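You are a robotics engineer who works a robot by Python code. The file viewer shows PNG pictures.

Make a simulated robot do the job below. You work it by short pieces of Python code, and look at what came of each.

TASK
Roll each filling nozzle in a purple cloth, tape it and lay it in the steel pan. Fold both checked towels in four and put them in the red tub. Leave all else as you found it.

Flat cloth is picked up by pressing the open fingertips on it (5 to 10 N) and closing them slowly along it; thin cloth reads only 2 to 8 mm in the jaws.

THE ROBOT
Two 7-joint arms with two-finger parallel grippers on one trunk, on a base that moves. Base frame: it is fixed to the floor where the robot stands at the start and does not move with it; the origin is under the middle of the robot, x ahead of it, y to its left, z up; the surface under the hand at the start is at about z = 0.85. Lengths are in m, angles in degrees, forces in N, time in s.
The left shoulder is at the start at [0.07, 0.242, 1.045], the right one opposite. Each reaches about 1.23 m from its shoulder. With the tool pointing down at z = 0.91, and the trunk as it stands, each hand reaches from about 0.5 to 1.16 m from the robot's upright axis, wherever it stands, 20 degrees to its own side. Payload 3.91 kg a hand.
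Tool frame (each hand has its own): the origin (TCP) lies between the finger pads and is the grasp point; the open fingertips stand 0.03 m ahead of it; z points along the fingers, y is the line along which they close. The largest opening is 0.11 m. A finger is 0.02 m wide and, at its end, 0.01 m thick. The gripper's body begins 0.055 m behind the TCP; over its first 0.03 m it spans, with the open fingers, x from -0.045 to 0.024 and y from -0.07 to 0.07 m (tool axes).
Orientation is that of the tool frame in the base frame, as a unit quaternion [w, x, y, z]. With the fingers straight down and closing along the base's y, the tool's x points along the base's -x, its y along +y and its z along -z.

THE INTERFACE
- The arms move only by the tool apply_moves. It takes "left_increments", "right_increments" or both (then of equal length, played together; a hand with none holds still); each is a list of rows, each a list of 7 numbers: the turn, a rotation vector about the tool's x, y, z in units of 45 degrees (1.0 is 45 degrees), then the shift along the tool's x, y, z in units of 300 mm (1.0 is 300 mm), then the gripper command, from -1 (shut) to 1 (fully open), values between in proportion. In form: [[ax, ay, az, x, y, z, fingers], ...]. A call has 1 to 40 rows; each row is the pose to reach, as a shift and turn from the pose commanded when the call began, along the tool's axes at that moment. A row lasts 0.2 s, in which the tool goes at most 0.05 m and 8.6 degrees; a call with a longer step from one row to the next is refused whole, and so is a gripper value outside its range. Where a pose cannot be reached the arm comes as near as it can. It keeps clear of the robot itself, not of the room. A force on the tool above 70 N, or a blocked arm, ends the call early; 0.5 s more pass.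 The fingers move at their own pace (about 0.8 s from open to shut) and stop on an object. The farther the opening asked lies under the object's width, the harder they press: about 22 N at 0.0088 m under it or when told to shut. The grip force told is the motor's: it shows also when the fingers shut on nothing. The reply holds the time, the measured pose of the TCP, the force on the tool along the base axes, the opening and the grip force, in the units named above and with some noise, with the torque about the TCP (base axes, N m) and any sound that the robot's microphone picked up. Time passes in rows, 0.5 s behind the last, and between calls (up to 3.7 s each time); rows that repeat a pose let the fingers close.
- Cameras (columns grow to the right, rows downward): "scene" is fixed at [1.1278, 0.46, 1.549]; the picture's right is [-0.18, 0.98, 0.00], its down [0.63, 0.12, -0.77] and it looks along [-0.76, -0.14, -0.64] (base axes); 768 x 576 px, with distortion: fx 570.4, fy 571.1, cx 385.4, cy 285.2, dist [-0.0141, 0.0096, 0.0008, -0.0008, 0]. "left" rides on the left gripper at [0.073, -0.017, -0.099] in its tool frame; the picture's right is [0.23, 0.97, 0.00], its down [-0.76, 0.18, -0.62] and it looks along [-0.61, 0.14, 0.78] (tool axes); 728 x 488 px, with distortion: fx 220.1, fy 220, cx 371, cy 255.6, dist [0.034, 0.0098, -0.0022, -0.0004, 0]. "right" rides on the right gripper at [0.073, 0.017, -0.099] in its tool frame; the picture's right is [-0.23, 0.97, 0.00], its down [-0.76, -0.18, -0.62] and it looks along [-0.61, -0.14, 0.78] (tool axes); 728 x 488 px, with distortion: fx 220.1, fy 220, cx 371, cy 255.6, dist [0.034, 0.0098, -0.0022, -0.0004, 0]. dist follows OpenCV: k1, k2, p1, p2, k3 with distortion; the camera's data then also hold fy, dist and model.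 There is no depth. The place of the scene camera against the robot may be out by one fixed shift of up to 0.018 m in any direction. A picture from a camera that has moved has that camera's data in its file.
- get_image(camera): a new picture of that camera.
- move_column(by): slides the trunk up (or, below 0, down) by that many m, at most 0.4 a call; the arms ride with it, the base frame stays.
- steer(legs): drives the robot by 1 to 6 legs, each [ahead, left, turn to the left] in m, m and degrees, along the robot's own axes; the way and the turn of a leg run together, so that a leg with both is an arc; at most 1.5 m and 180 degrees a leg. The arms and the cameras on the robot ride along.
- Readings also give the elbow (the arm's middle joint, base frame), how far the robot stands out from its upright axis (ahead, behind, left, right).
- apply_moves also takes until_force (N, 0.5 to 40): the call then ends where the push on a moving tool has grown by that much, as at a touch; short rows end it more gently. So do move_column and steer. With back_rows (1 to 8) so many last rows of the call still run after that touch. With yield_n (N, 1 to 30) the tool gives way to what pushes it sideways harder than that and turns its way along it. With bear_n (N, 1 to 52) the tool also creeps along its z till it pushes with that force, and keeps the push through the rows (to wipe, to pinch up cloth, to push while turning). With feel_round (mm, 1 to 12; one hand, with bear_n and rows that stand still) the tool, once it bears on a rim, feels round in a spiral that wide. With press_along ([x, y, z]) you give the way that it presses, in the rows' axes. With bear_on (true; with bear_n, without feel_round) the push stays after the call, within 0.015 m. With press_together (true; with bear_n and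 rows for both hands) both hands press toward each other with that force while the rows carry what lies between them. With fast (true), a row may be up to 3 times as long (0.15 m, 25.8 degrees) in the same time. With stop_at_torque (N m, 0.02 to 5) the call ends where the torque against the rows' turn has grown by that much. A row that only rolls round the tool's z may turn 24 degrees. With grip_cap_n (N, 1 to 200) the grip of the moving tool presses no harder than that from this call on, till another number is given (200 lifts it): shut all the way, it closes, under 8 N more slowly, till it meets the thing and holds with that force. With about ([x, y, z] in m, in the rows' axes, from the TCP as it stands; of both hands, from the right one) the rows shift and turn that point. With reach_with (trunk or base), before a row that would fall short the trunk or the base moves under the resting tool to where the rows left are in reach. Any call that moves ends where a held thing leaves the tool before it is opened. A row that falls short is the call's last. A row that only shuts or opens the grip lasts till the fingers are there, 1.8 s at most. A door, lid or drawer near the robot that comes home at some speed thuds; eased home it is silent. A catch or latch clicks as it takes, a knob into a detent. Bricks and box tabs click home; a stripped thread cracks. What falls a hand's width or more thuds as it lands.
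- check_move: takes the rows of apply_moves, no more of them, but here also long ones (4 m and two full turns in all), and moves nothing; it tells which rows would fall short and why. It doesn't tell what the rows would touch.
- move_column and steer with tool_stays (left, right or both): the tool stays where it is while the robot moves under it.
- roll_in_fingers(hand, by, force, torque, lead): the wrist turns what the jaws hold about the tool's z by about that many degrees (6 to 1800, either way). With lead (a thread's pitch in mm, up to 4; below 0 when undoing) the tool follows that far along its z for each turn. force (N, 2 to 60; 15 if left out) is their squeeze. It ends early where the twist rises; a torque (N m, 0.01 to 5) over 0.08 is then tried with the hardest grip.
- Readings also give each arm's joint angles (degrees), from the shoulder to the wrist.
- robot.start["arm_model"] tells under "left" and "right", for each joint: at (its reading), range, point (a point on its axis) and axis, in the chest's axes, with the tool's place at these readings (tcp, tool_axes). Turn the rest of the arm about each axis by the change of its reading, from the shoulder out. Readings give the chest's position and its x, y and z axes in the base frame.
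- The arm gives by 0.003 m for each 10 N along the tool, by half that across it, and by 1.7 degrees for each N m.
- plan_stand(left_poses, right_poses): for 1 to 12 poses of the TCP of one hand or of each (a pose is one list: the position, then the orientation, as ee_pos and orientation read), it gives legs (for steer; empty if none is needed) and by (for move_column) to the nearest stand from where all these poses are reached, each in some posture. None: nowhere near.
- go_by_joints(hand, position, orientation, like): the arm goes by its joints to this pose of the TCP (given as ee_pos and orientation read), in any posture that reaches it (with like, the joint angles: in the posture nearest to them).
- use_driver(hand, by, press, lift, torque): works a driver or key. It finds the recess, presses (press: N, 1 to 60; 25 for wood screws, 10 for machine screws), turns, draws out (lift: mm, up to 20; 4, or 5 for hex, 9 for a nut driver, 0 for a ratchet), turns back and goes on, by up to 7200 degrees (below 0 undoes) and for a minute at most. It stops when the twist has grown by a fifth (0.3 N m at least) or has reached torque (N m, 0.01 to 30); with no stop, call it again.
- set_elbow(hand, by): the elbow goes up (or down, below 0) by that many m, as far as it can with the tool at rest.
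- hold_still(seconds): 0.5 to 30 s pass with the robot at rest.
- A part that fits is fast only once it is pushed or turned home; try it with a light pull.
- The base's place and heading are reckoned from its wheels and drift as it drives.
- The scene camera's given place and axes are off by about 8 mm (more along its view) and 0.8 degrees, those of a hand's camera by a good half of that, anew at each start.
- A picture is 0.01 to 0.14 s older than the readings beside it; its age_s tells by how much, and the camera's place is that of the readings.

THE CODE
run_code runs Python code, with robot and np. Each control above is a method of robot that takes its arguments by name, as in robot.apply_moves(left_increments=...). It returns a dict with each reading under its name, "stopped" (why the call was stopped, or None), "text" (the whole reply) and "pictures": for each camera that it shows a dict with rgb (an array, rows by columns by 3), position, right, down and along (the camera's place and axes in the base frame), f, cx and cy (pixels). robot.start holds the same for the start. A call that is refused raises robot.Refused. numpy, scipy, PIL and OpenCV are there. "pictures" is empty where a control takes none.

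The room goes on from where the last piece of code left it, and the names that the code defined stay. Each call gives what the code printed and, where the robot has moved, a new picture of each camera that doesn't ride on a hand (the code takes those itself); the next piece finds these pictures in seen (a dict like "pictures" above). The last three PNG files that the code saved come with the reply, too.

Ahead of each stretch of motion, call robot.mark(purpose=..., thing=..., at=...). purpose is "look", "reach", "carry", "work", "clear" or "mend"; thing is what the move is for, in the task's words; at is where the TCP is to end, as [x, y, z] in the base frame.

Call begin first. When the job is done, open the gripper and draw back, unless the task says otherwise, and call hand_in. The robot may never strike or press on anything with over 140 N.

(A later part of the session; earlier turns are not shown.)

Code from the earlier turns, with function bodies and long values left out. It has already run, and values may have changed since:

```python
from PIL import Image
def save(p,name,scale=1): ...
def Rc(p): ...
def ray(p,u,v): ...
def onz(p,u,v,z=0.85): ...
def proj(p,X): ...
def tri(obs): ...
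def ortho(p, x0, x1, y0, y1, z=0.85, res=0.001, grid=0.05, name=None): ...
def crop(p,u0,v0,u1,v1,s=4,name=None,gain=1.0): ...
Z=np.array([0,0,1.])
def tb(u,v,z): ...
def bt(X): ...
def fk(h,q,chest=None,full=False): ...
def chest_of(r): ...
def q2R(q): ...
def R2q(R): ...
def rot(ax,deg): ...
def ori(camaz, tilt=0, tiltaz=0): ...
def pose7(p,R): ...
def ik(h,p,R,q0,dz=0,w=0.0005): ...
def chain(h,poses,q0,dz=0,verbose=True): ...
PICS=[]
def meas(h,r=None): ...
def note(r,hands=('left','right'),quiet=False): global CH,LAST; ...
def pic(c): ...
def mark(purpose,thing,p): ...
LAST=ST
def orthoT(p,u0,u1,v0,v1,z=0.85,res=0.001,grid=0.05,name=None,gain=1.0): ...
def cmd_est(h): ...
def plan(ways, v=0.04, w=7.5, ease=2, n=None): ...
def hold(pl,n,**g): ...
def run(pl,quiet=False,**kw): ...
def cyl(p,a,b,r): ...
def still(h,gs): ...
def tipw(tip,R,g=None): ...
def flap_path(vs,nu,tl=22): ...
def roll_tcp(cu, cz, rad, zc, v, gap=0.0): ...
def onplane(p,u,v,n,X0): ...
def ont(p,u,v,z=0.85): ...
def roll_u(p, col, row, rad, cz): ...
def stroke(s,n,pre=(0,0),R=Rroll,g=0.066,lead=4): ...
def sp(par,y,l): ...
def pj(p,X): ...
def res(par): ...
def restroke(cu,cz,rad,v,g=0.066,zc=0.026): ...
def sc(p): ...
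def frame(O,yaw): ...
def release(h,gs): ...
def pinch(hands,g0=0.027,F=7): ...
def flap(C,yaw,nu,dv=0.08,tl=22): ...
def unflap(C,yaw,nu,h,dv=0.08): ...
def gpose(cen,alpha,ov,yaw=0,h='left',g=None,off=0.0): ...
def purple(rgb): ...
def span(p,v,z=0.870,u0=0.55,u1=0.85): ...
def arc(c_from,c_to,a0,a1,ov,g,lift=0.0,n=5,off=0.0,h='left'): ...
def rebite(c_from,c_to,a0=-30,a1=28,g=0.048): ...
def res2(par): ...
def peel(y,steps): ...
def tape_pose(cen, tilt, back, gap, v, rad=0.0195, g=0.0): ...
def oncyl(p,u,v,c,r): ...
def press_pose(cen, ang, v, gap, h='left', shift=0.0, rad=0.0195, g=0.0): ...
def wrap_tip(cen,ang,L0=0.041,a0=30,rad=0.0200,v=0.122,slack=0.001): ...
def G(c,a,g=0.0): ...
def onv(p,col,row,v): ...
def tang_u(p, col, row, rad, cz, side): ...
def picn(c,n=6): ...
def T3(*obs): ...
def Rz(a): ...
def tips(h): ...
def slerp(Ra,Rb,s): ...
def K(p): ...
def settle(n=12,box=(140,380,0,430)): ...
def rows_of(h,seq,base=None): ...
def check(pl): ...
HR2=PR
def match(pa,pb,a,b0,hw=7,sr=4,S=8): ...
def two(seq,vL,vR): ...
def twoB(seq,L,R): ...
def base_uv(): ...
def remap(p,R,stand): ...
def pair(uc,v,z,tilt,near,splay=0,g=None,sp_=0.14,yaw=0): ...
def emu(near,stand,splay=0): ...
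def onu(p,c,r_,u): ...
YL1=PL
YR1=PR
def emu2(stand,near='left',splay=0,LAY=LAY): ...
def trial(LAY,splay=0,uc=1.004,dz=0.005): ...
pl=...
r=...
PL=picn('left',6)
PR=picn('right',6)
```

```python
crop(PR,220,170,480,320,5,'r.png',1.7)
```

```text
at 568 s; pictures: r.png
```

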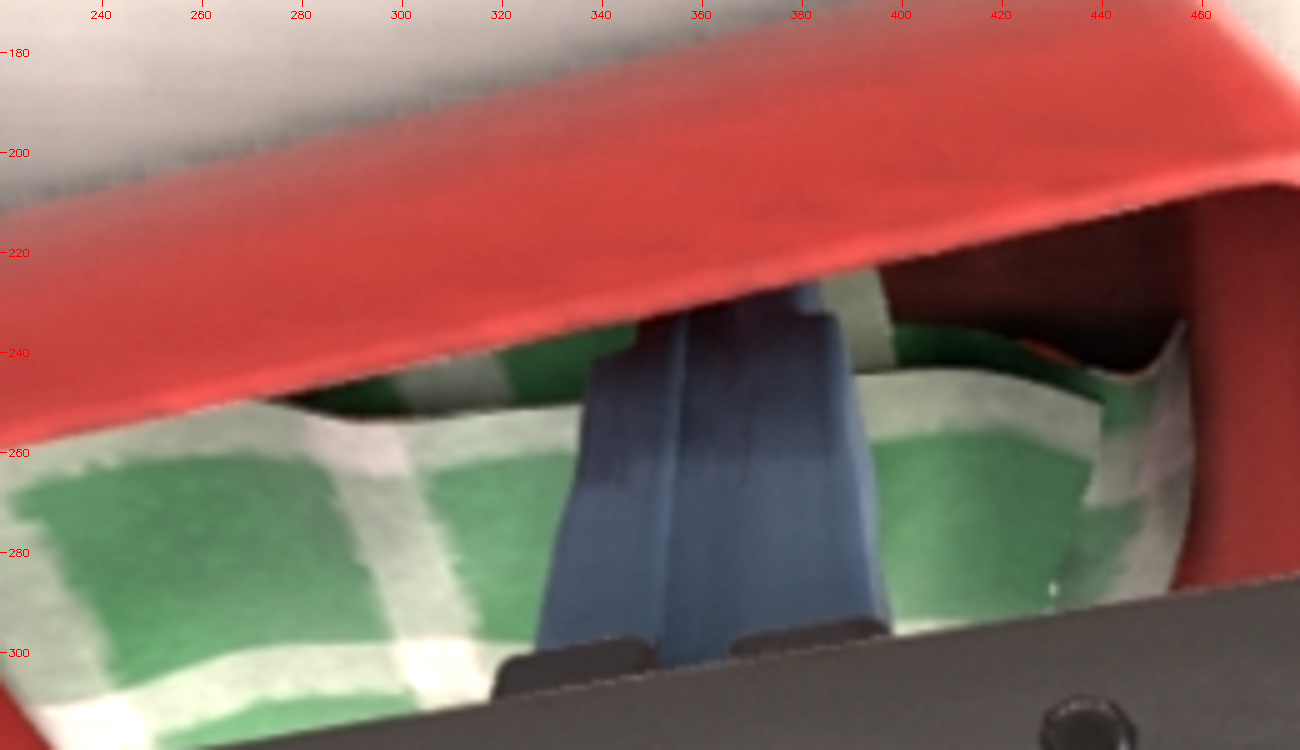

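```python
p_=bt(cmd_est('right')[0])
seq=[(p_+np.array([0.020,0.0,0])*f,ori(-90),0.0) for f in (0.12,0.35,0.6,0.85,1.0)]
r=run({'right':seq},bear_n=2.5); print(tips('right'))
PL=picn('left',6); PR=picn('right',6)
crop(PR,220,170,480,320,5,'r.png',1.7); orthoT(PL,0.86,1.15,-0.78,-0.41,0.857,0.0004,0.05,'o1.png',1.1)
```

```text
t 569.4 stopped: None
  right uvz [ 0.9653 -0.7239  0.8866] F(uvz) [-0.6 -0.5  3.1] w 0.0 gf 17.3 q [ 109.   39. -113.   99.  -77.   78.  147.]
   ["right joints allow a turn about the tool's z of: [40.0, -320.0]"]
[ 0.9652 -0.7239  0.8566]
at 569 s; pictures: scene, r.png, o1.png
```

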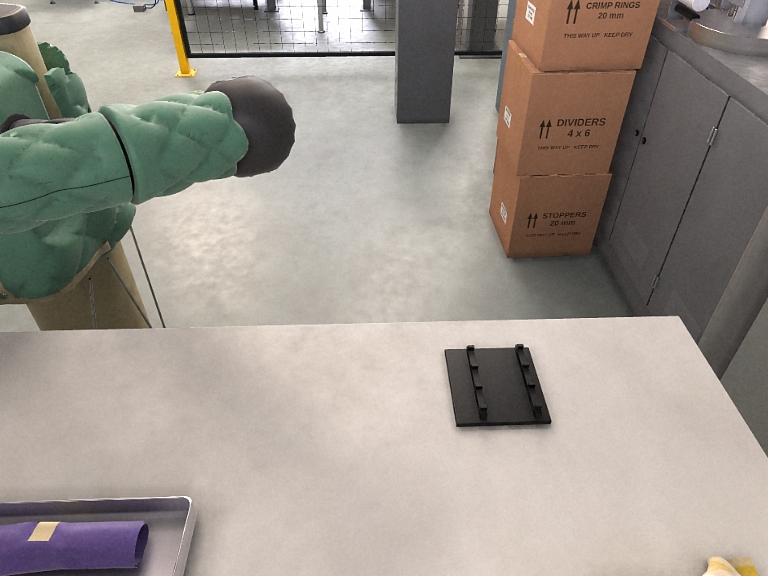

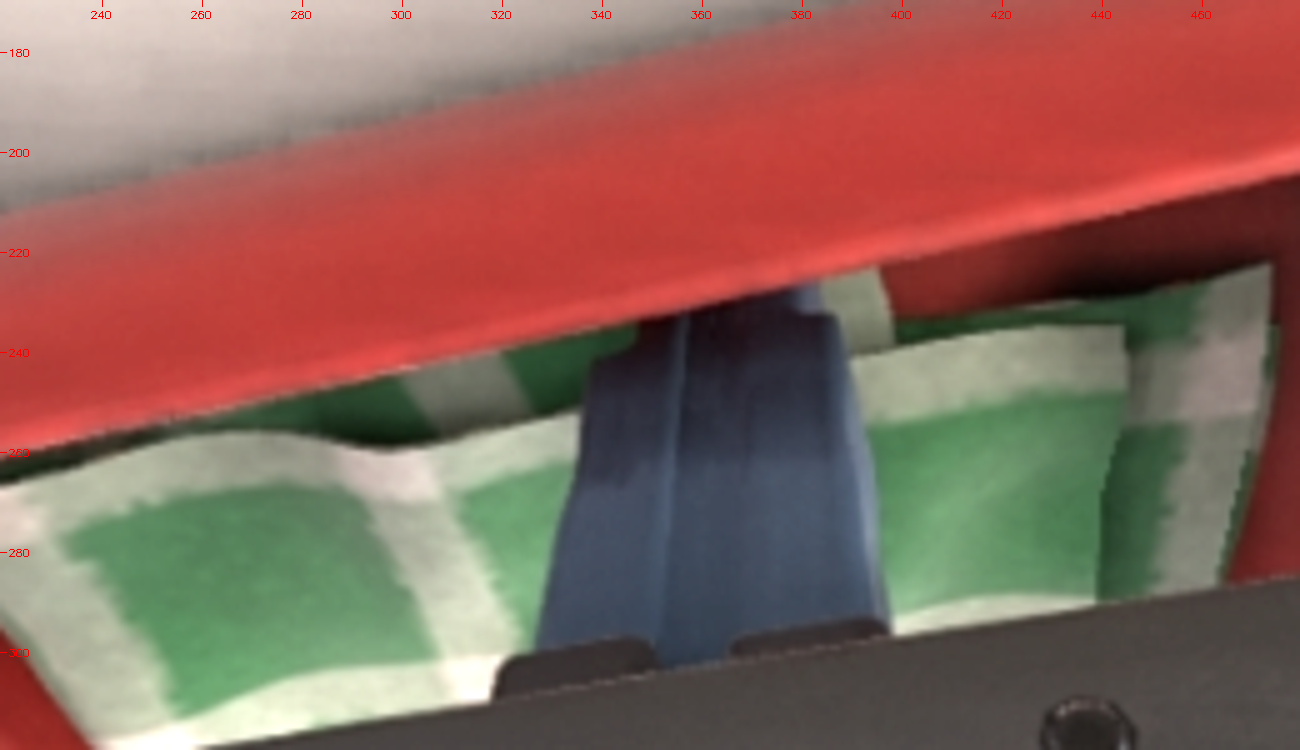

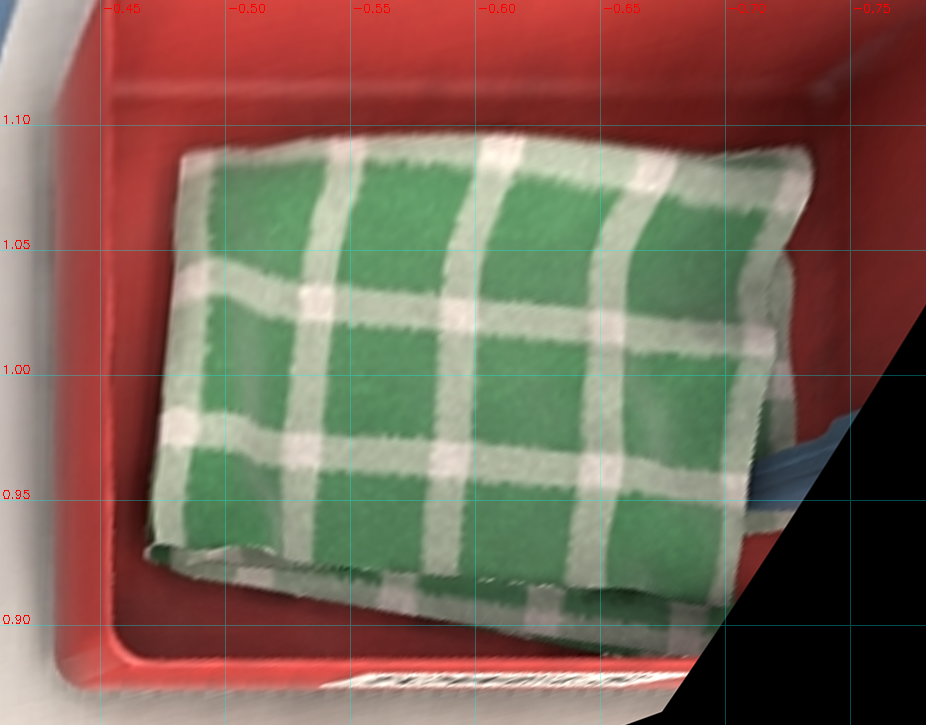

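```python
YC=np.array([1.03,0.58,0.87]); best=[]
for i,p in enumerate(PICS):
    if p['cam']=='scene': continue
    d=bt(p['position']); al=bt(np.array(p['along']))
    if np.dot(al,YC-d)<=0.1: continue
    c=pj(p,YC)[0]
    if 0<=c[0]<728 and 0<=c[1]<488 and (not best or np.linalg.norm(d-bt(PICS[best[-1][0]]['position']))>0.01):
        rgb=p['rgb'][max(0,int(c[1])-25):int(c[1])+25,max(0,int(c[0])-25):int(c[0])+25].astype(int)
        yel=((rgb[...,0]-rgb[...,2]>50)&(rgb[...,1]-rgb[...,2]>35)).sum()
        if yel>150: best.append((i,p['cam'],np.round(d,2),np.round(c),round(float(np.linalg.norm(YC-d)),2),int(yel)))
for b in best: print(b)
```

```text
(2, 'right', array([0.54, 0.06, 1.17]), array([696., 303.]), 0.78, 975)
(223, 'right', array([0.7 , 0.03, 1.45]), array([436., 251.]), 0.86, 371)
(276, 'right', array([ 0.62, -0.28,  1.08]), array([271., 128.]), 0.98, 480)
(327, 'left', array([0.66, 0.01, 1.55]), array([238., 241.]), 0.97, 1065)
(341, 'right', array([ 0.62, -0.26,  0.96]), array([274., 152.]), 0.94, 427)
(350, 'right', array([ 0.57, -0.15,  0.93]), array([233., 156.]), 0.86, 591)
(359, 'right', array([ 0.59, -0.09,  0.95]), array([219., 149.]), 0.81, 770)
(381, 'right', array([ 0.57, -0.08,  0.96]), array([211., 149.]), 0.81, 611)
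(395, 'right', array([ 0.58, -0.03,  0.97]), array([196., 142.]), 0.76, 305)
(431, 'right', array([ 0.58, -0.03,  0.95]), array([203., 149.]), 0.76, 252)
(442, 'right', array([ 0.58, -0.03,  0.97]), array([194., 141.]), 0.76, 880)
(620, 'left', array([ 0.54, -0.12,  0.96]), array([506., 317.]), 0.86, 286)
(656, 'left', array([ 0.65, -0.08,  1.34]), array([553., 289.]), 0.89, 1223)
at 569 s; pictures: none, as the robot has not moved
```

```python
a=crop(YL1,510,240,620,315,9,None,1.0); b=crop(YR1,0,80,115,200,8,None,1.4); c=crop(PICS[327],200,205,285,280,10,None,1.0)
Image.fromarray(a).save('a.png'); Image.fromarray(b).save('b.png'); Image.fromarray(c).save('c.png')
```

```text
at 569 s; pictures: a.png, b.png, c.png
```

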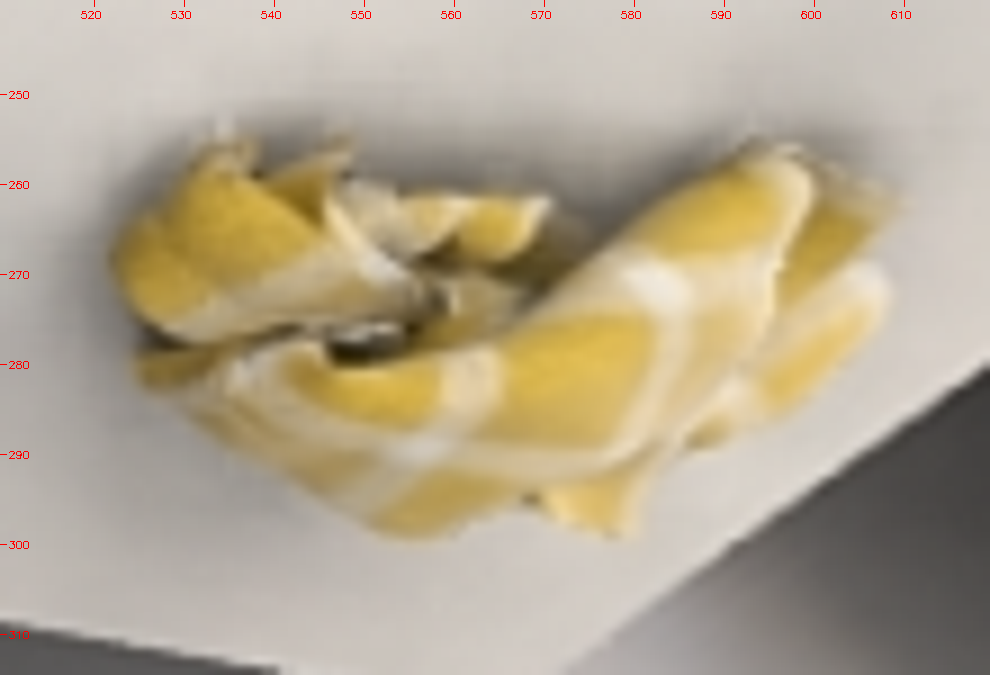

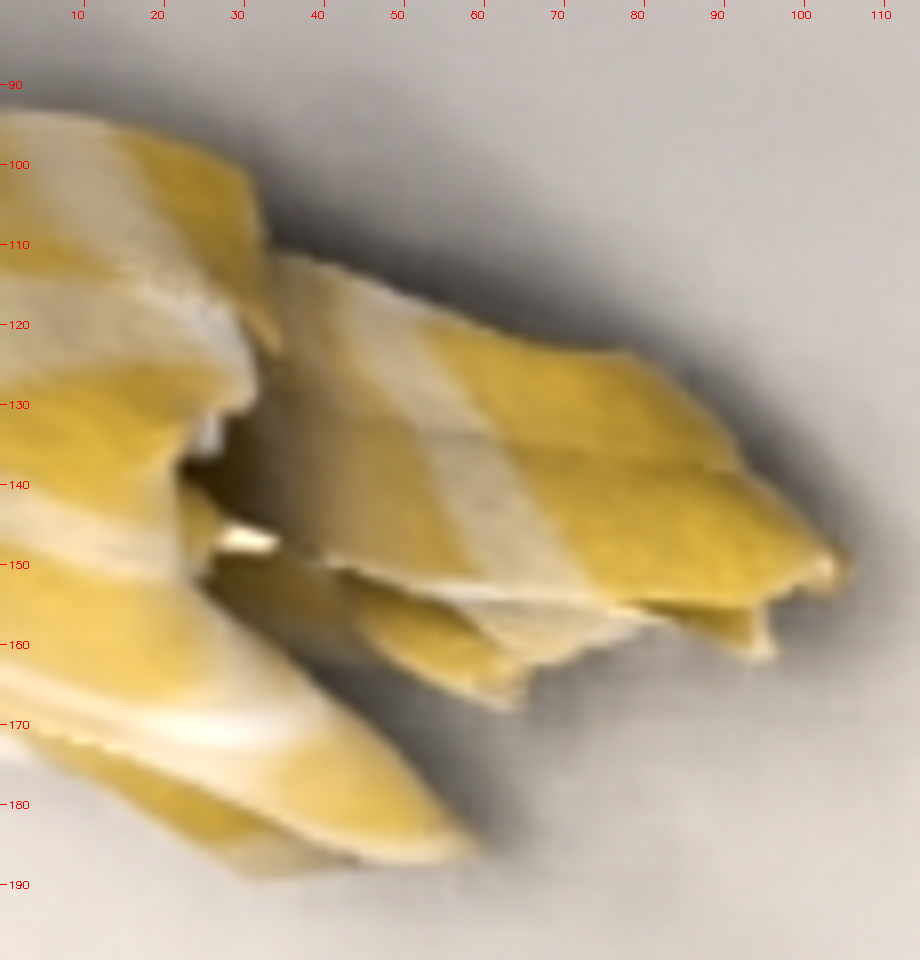

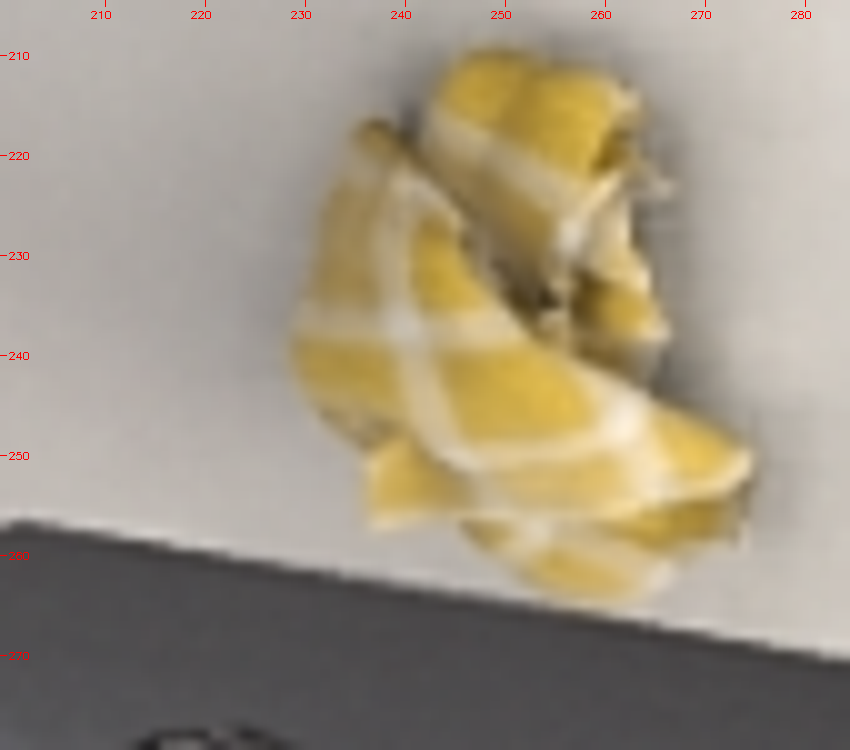

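```python
mark('clear','green checked towel',tb(0.80,-0.83,1.10))
pl=plan({'right':[tipw((0.965,-0.724,0.90),ori(-90),0.0),tipw((0.945,-0.73,0.99),ori(-90,8,90),0.03),tipw((0.80,-0.82,1.08),ori(-90,40,90),0.044)],
         'left':[tipw((0.91,-0.28,1.08),ori(180),0.044),tipw((0.96,-0.20,1.08),ori(180,6,0),0.05),tipw((1.085,-0.01,1.07),ori(180,20,0),0.07)]},v=[0.02,0.035,0.04],w=8)
if check(pl):
    r=run(pl)
    GR2=picn('right',4)
    u_,v_,h_=base_uv()
    mark('reach','yellow checked towel',tb(0.925,0.59,1.10))
    r=note(robot.steer(legs=[[-0.158,0.600,-0.3]])); print(base_uv())
    PL=picn('left',8); save(PL,'l.png',2); crop(PL,250,40,500,260,6,'l2.png',1.0)
```

```text
13 rows; every row is in reach
t 573.2 stopped: None
  right uvz [ 0.8004 -0.8383  1.103 ] F(uvz) [ 0.4 -0.5 -0.3] w 0.0423 gf 0.1 q [114.  70. -94. 116. -48.  72. 136.]
  left uvz [ 1.0743 -0.0081  1.0979] F(uvz) [-0.3  0.3 -0.7] w 0.07 gf 0.2 q [ 117.   56. -107.   76.   96.  -80.   18.]
   ["left joints allow a turn about the tool's z of: [190.0, -150.0]", "right joints allow a turn about the tool's z of: [40.0, -320.0]"]
t 577.3 stopped: None
  left uvz [0.9065 0.6132 1.0984] F(uvz) [ 0.   0.6 -0.9] w 0.07 gf 0.0 q [ 118.   56. -107.   76.   96.  -80.   19.]
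  right uvz [ 0.6419 -0.2197  1.1033] F(uvz) [ 0.4 -0.2 -0.2] w 0.0423 gf 0.1 q [114.  70. -94. 116. -48.  72. 136.]
(np.float64(-0.0005894820743945759), np.float64(0.04790649758523333), 1.3000000000000007)
at 577 s; pictures: scene, l.png, l2.png
```

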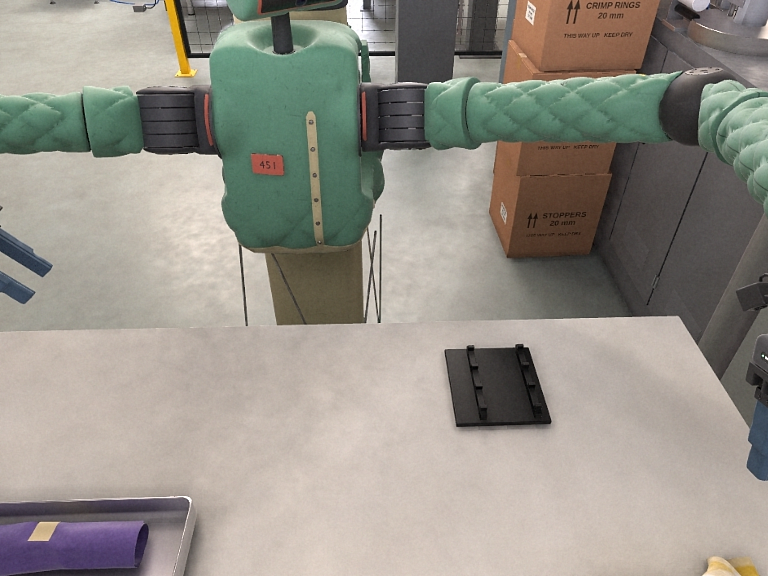

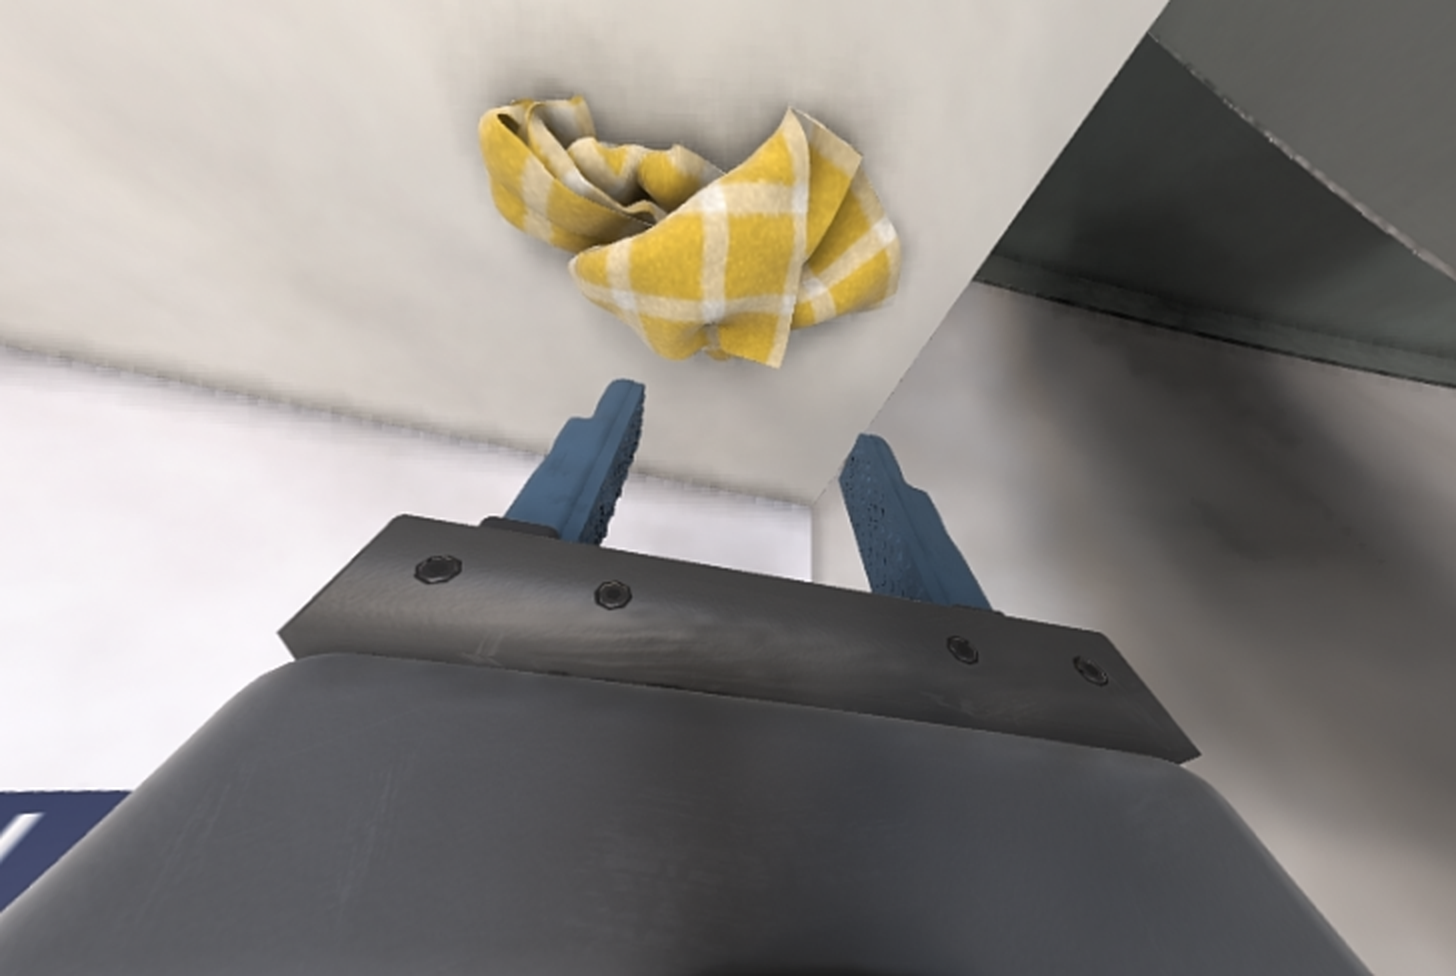

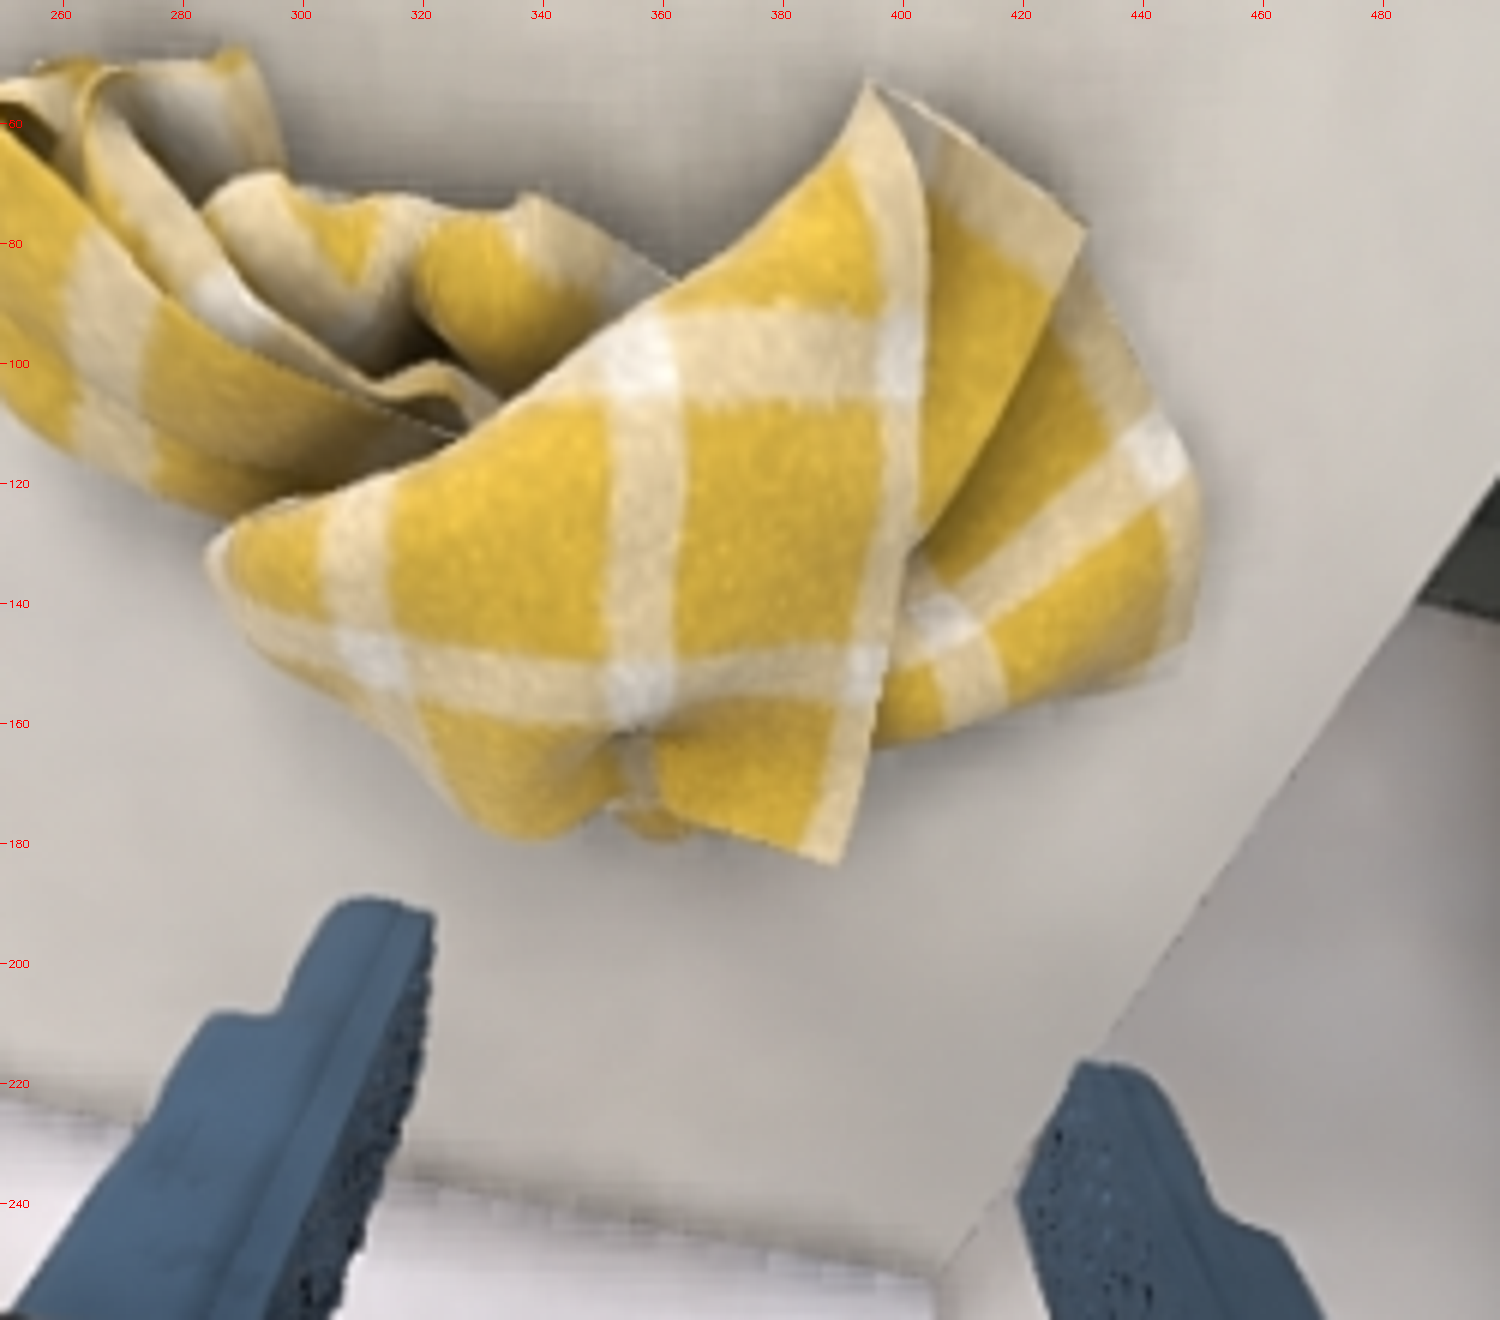

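```python
YL2=PL; PS=picn('scene',6); PR=picn('right',6)
print('old pair',T3((YL1,579,298.5),(PICS[327],236.5,257)))
print('corner',T3((YL1,579,298.5),(YL2,389.3,183.3)),T3((PICS[327],236.5,257),(YL2,389.3,183.3)))
print('cross',T3((YL1,582.5,271),(YL2,356,99)),T3((PICS[327],262,246.5),(YL2,356,99)),T3((YL1,582.5,271),(PICS[327],262,246.5)))
for h in ('left','right'):
    p,R=meas(h); w=LAST[h+'_grip_width']
    for sy in (-1,1):
        print(h,sy,[np.round(pj(sc(PS),bt(p+R@np.array([sx*0.01,sy*(w/2+t),0.03])))[0],1) for sx in (-1,1) for t in (0,0.01)])
a=crop(PS,0,220,100,320,8); b=crop(PS,668,400,768,500,8); Image.fromarray(np.hstack([a,b])).save('s.png')
save(PR,'r.png',2)
```

```text
old pair (array([1.0224, 0.6285, 0.9042]), [0.003, 0.003])
corner (array([1.0316, 0.6549, 0.8869]), [0.0016, 0.0016]) (array([1.043 , 0.6582, 0.8716]), [0.0008, 0.0008])
cross (array([0.9362, 0.5846, 0.881 ]), [0.0029, 0.0029]) (array([0.9423, 0.5846, 0.8691]), [0.0035, 0.0035]) (array([0.9319, 0.5627, 0.8971]), [0.0023, 0.0023])
left -1 [array([761.1, 472.9]), array([750.7, 473.4]), array([747.5, 459.6]), array([737.4, 460. ])]
left 1 [array([833.4, 470. ]), array([843.7, 469.6]), array([817.3, 456.8]), array([827.3, 456.4])]
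right -1 [array([ 42.6, 294.7]), array([ 39.2, 300. ]), array([ 34.1, 302.8]), array([ 30.6, 308.1])]
right 1 [array([ 56.2, 273.5]), array([ 59.2, 268.7]), array([ 48. , 281.4]), array([ 51.1, 276.6])]
at 577 s; pictures: s.png, r.png
```

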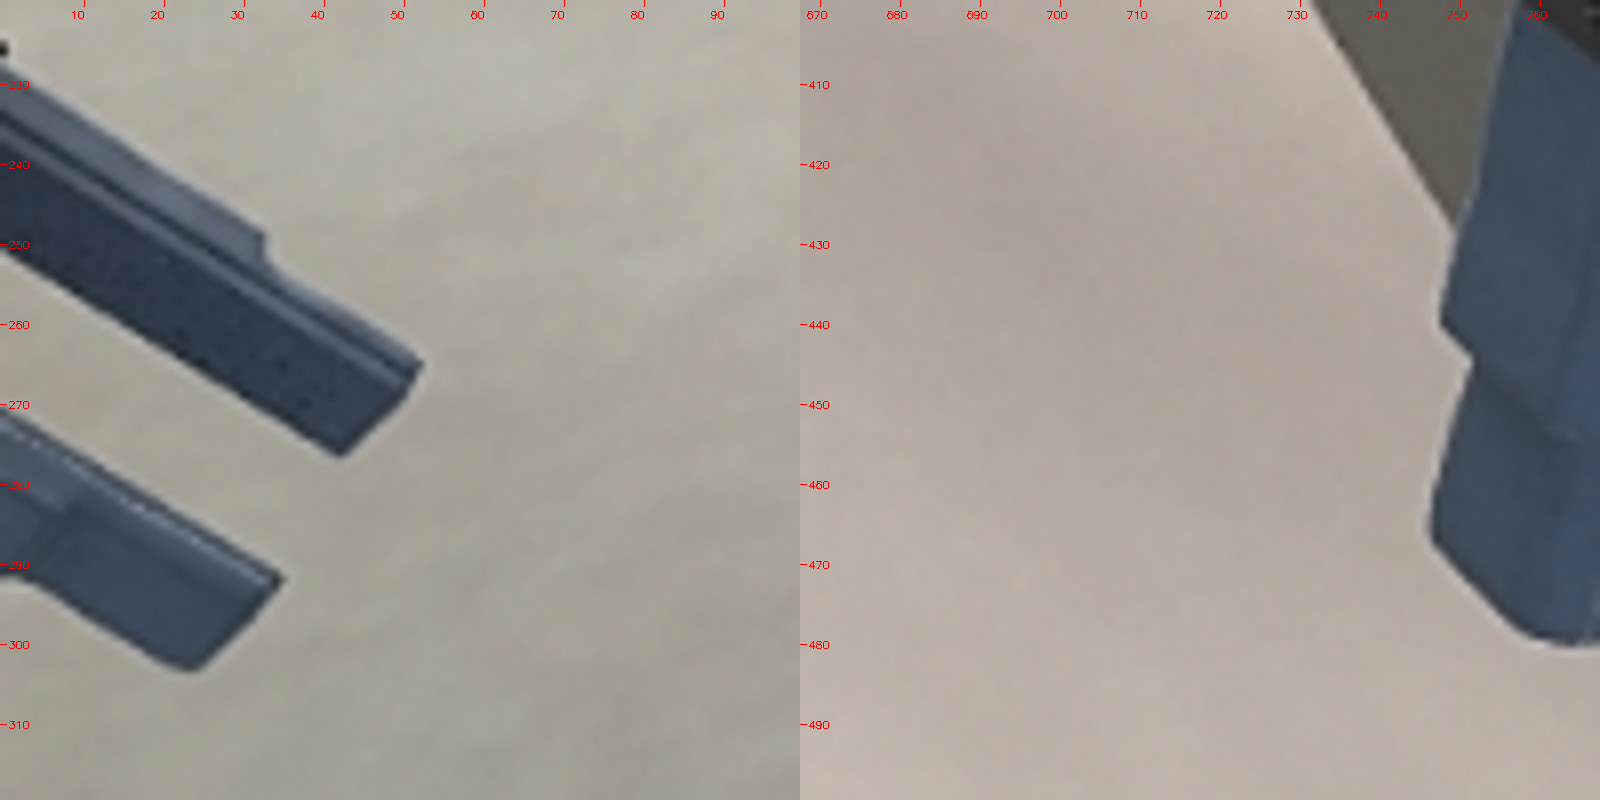

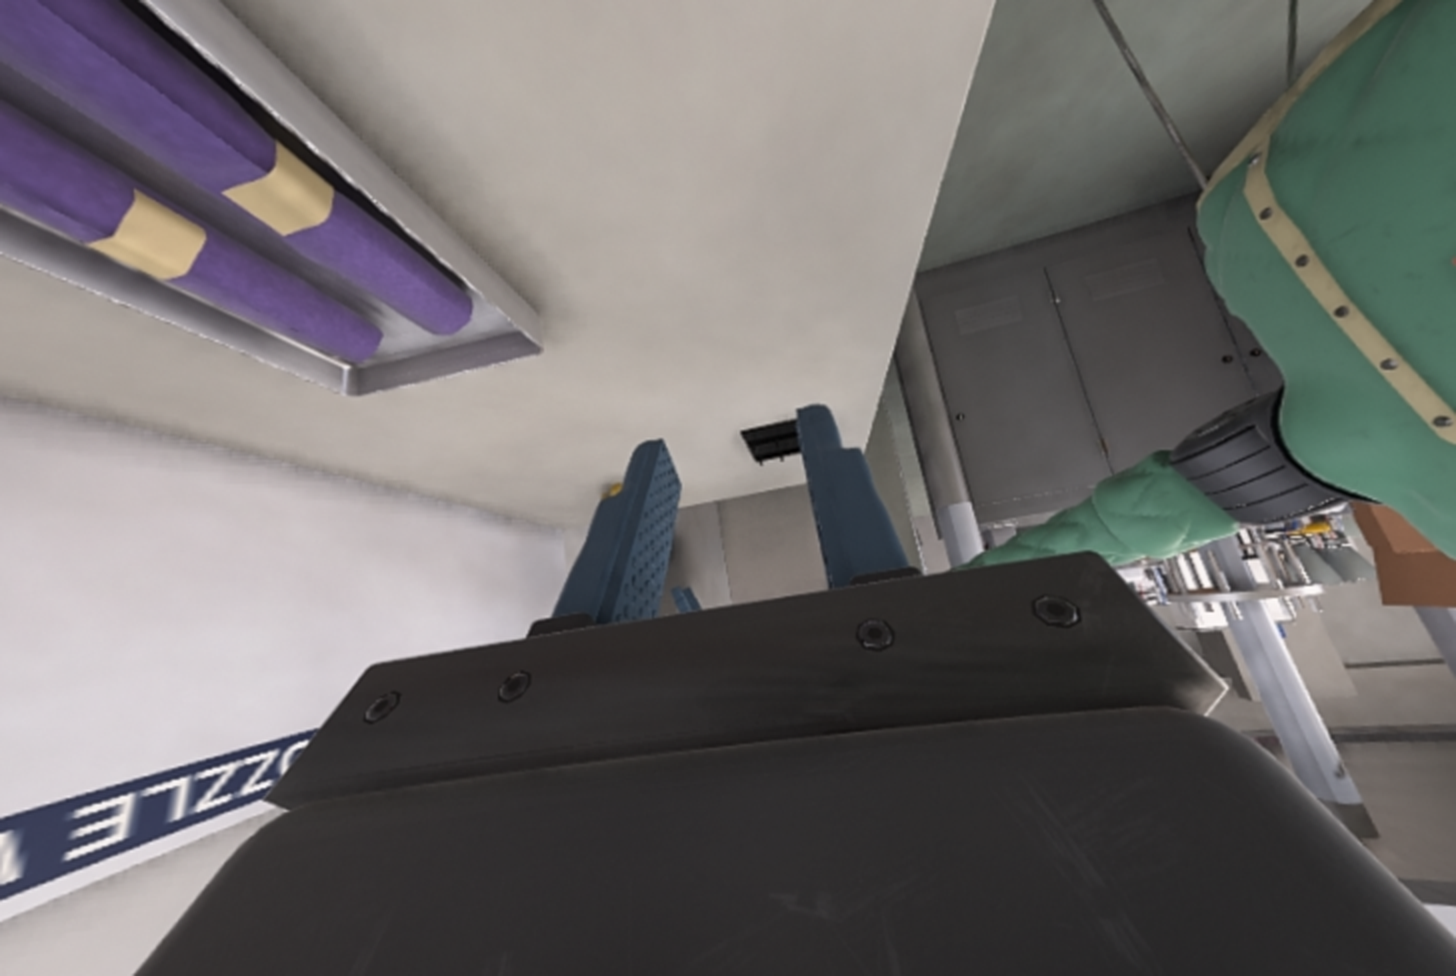

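```python
orthoT(YL2,0.85,1.1,0.42,0.78,0.89,0.0003,0.02,'o.png',1.0)
print('elbow',bt(LAST['left_elbow']),LAST['stands out'])
def az(p,c,r_):
    o=bt(p['position']); a=ont(p,c,r_,o[2]-0.3); return o[:2],(a-o)[:2]/np.linalg.norm((a-o)[:2])
def isect(a,b):
    t=np.linalg.solve(np.stack([a[1],-b[1]],1),b[0]-a[0]); return a[0]+t[0]*a[1]
print('pole',isect(az(HR2,474,80),az(sc(PS),735,310)),isect(az(HR2,474,80),az(sc(PS),712,330)))
for nm,a,b in [('corner',(579,298.5),(389.3,183.3)),('cross1',(582.5,271),(356,99)),('cross2',(575,290.5),(356,155)),('hem1',(595,271),(399,99)),('hem2',(586,287),(394,151))]:
    print(nm,T3((YL1,*a),(YL2,*b)))
```

```text
elbow [0.3518 0.7281 1.193 ] [0.94, 0.27, 0.76, 0.82]
pole [0.1567 1.1516] [0.1735 1.1032]
corner (array([1.0316, 0.6549, 0.8869]), [0.0016, 0.0016])
cross1 (array([0.9362, 0.5846, 0.881 ]), [0.0029, 0.0029])
cross2 (array([0.9919, 0.5961, 0.8999]), [0.0034, 0.0034])
hem1 (array([0.9328, 0.6333, 0.868 ]), [0.0064, 0.0064])
hem2 (array([0.9879, 0.6468, 0.8776]), [0.0045, 0.0045])
at 577 s; pictures: o.png
```

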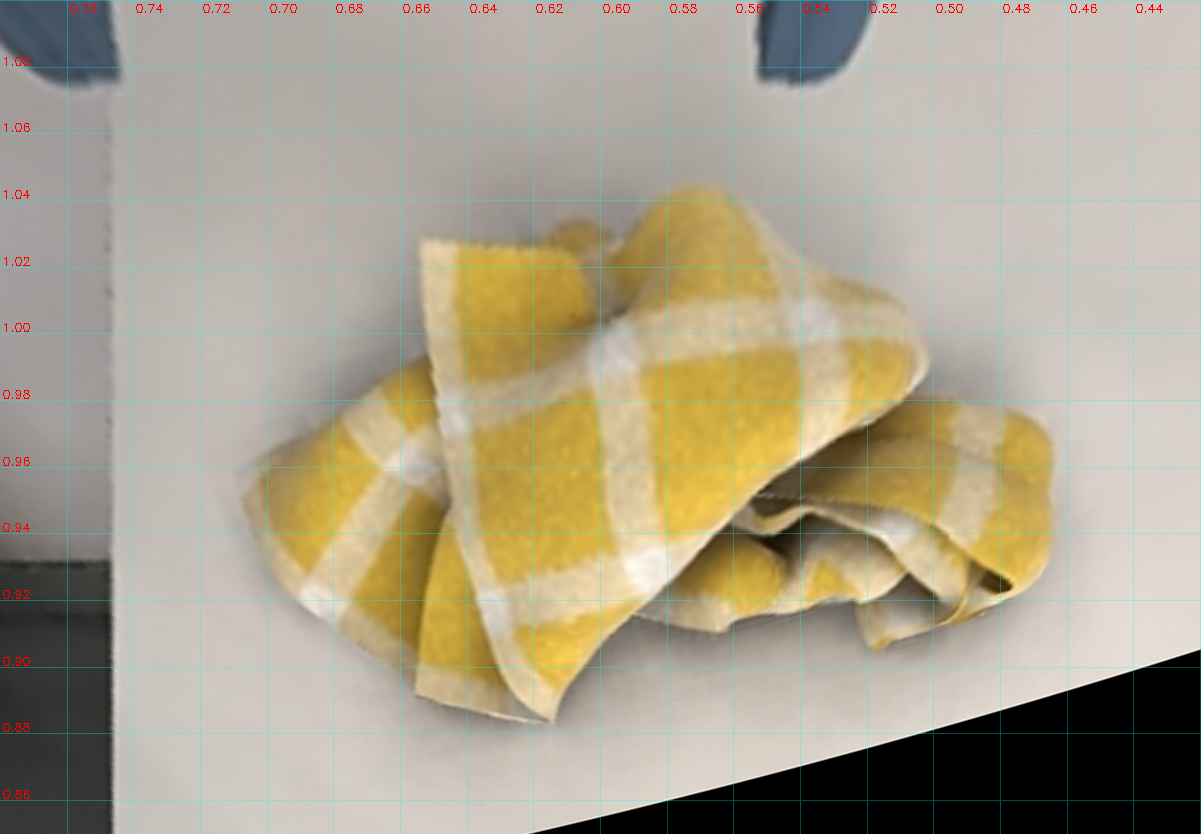

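```python
Rp=ori(180,48,-90)@np.eye(3); Rp=rot(Z,-12)@Rp
print(np.round(bt(Rp[:,2]),2),np.round(bt(Rp[:,0]),2))
u0,v0,h0=base_uv()
for du in (0,0.05,0.08,0.1):
    seq=[tipw((0.99,0.70,0.97),slerp(ori(180,20,0),Rp,0.7),0.04),tipw((1.025,0.672,0.92),Rp,0.03),tipw((1.018,0.632,0.883),Rp,0.03),tipw((0.99,0.60,0.99),Rp,0.03)]
    seq=[(*remap(p,R,(u0+du,v0,h0)),g) for p,R,g in seq]
    print(du,robot.check_move(left_increments=rows_of('left',seq))['text'][:300])
```

```text
[-0.15 -0.73 -0.67] [-0.98  0.21 -0.  ]
0 left hand would fall short: row 1, 2, 3, 4 (row 1: the arm is stretched; short by 0.023 m and 5.0 degrees; no clear posture reaches the last pose from here; it does with the base 0.2 m ahead and 0.0 to the left; with reach_with the robot looks for a place from which the rows are in reach)
0.05 left hand would fall short: row 2, 3, 4 (row 2: the arm is stretched; short by 0.054 m and 12.0 degrees; another posture of the arm reaches the last pose; with reach_with the robot looks for a place from which the rows are in reach)
0.08 left hand would fall short: row 2, 3 (row 2: joint 6 at its end (1 is at the shoulder); short by 0.024 m and 5.0 degrees; another posture of the arm reaches the last pose; with reach_with the robot looks for a place from which the rows are in reach)
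0.1 left hand would fall short: row 2 (row 2: joint 6 at its end (1 is at the shoulder); short by 0.005 m and 1.0 degrees; another posture of the arm reaches the last pose; with reach_with the robot looks for a place from which the rows are in reach)
at 577 s; pictures: scene
```

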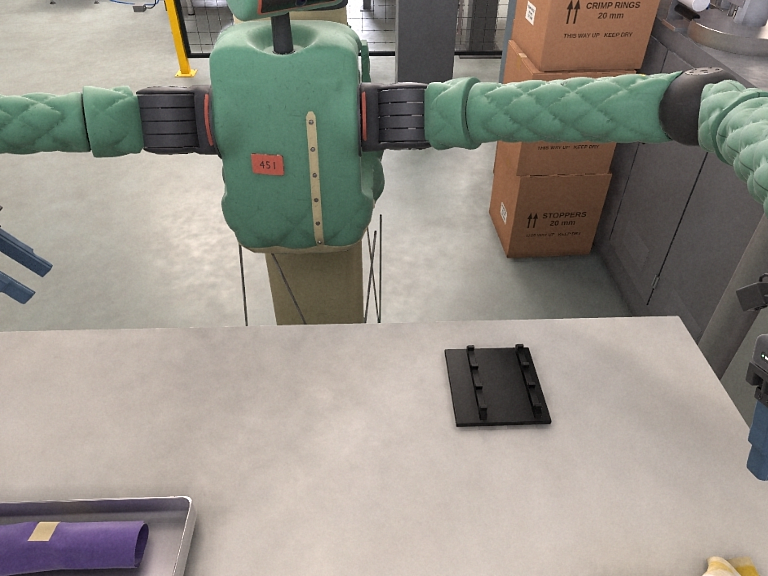

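```python
mark('reach','yellow checked towel, first corner',tb(1.022,0.654,0.903))
r=note(robot.steer(legs=[[0.135,0.0,-1.0]])); print(base_uv())
YL3=picn('left',8); save(YL3,'l.png',2); crop(YL3,240,0,500,170,6,'l2.png',1.0)
```

```text
t 579.6 stopped: None
  left uvz [1.0517 0.6023 1.0974] F(uvz) [ 0.2  0.6 -0.9] w 0.07 gf 0.1 q [ 117.   56. -107.   76.   96.  -80.   19.]
  right uvz [ 0.7758 -0.2268  1.1023] F(uvz) [ 0.2 -0.4 -0.5] w 0.0423 gf 0.0 q [114.  70. -94. 116. -48.  72. 136.]
(np.float64(0.13258713069386205), np.float64(0.051545152772775285), 0.20000000000000107)
at 580 s; pictures: scene, l.png, l2.png
```

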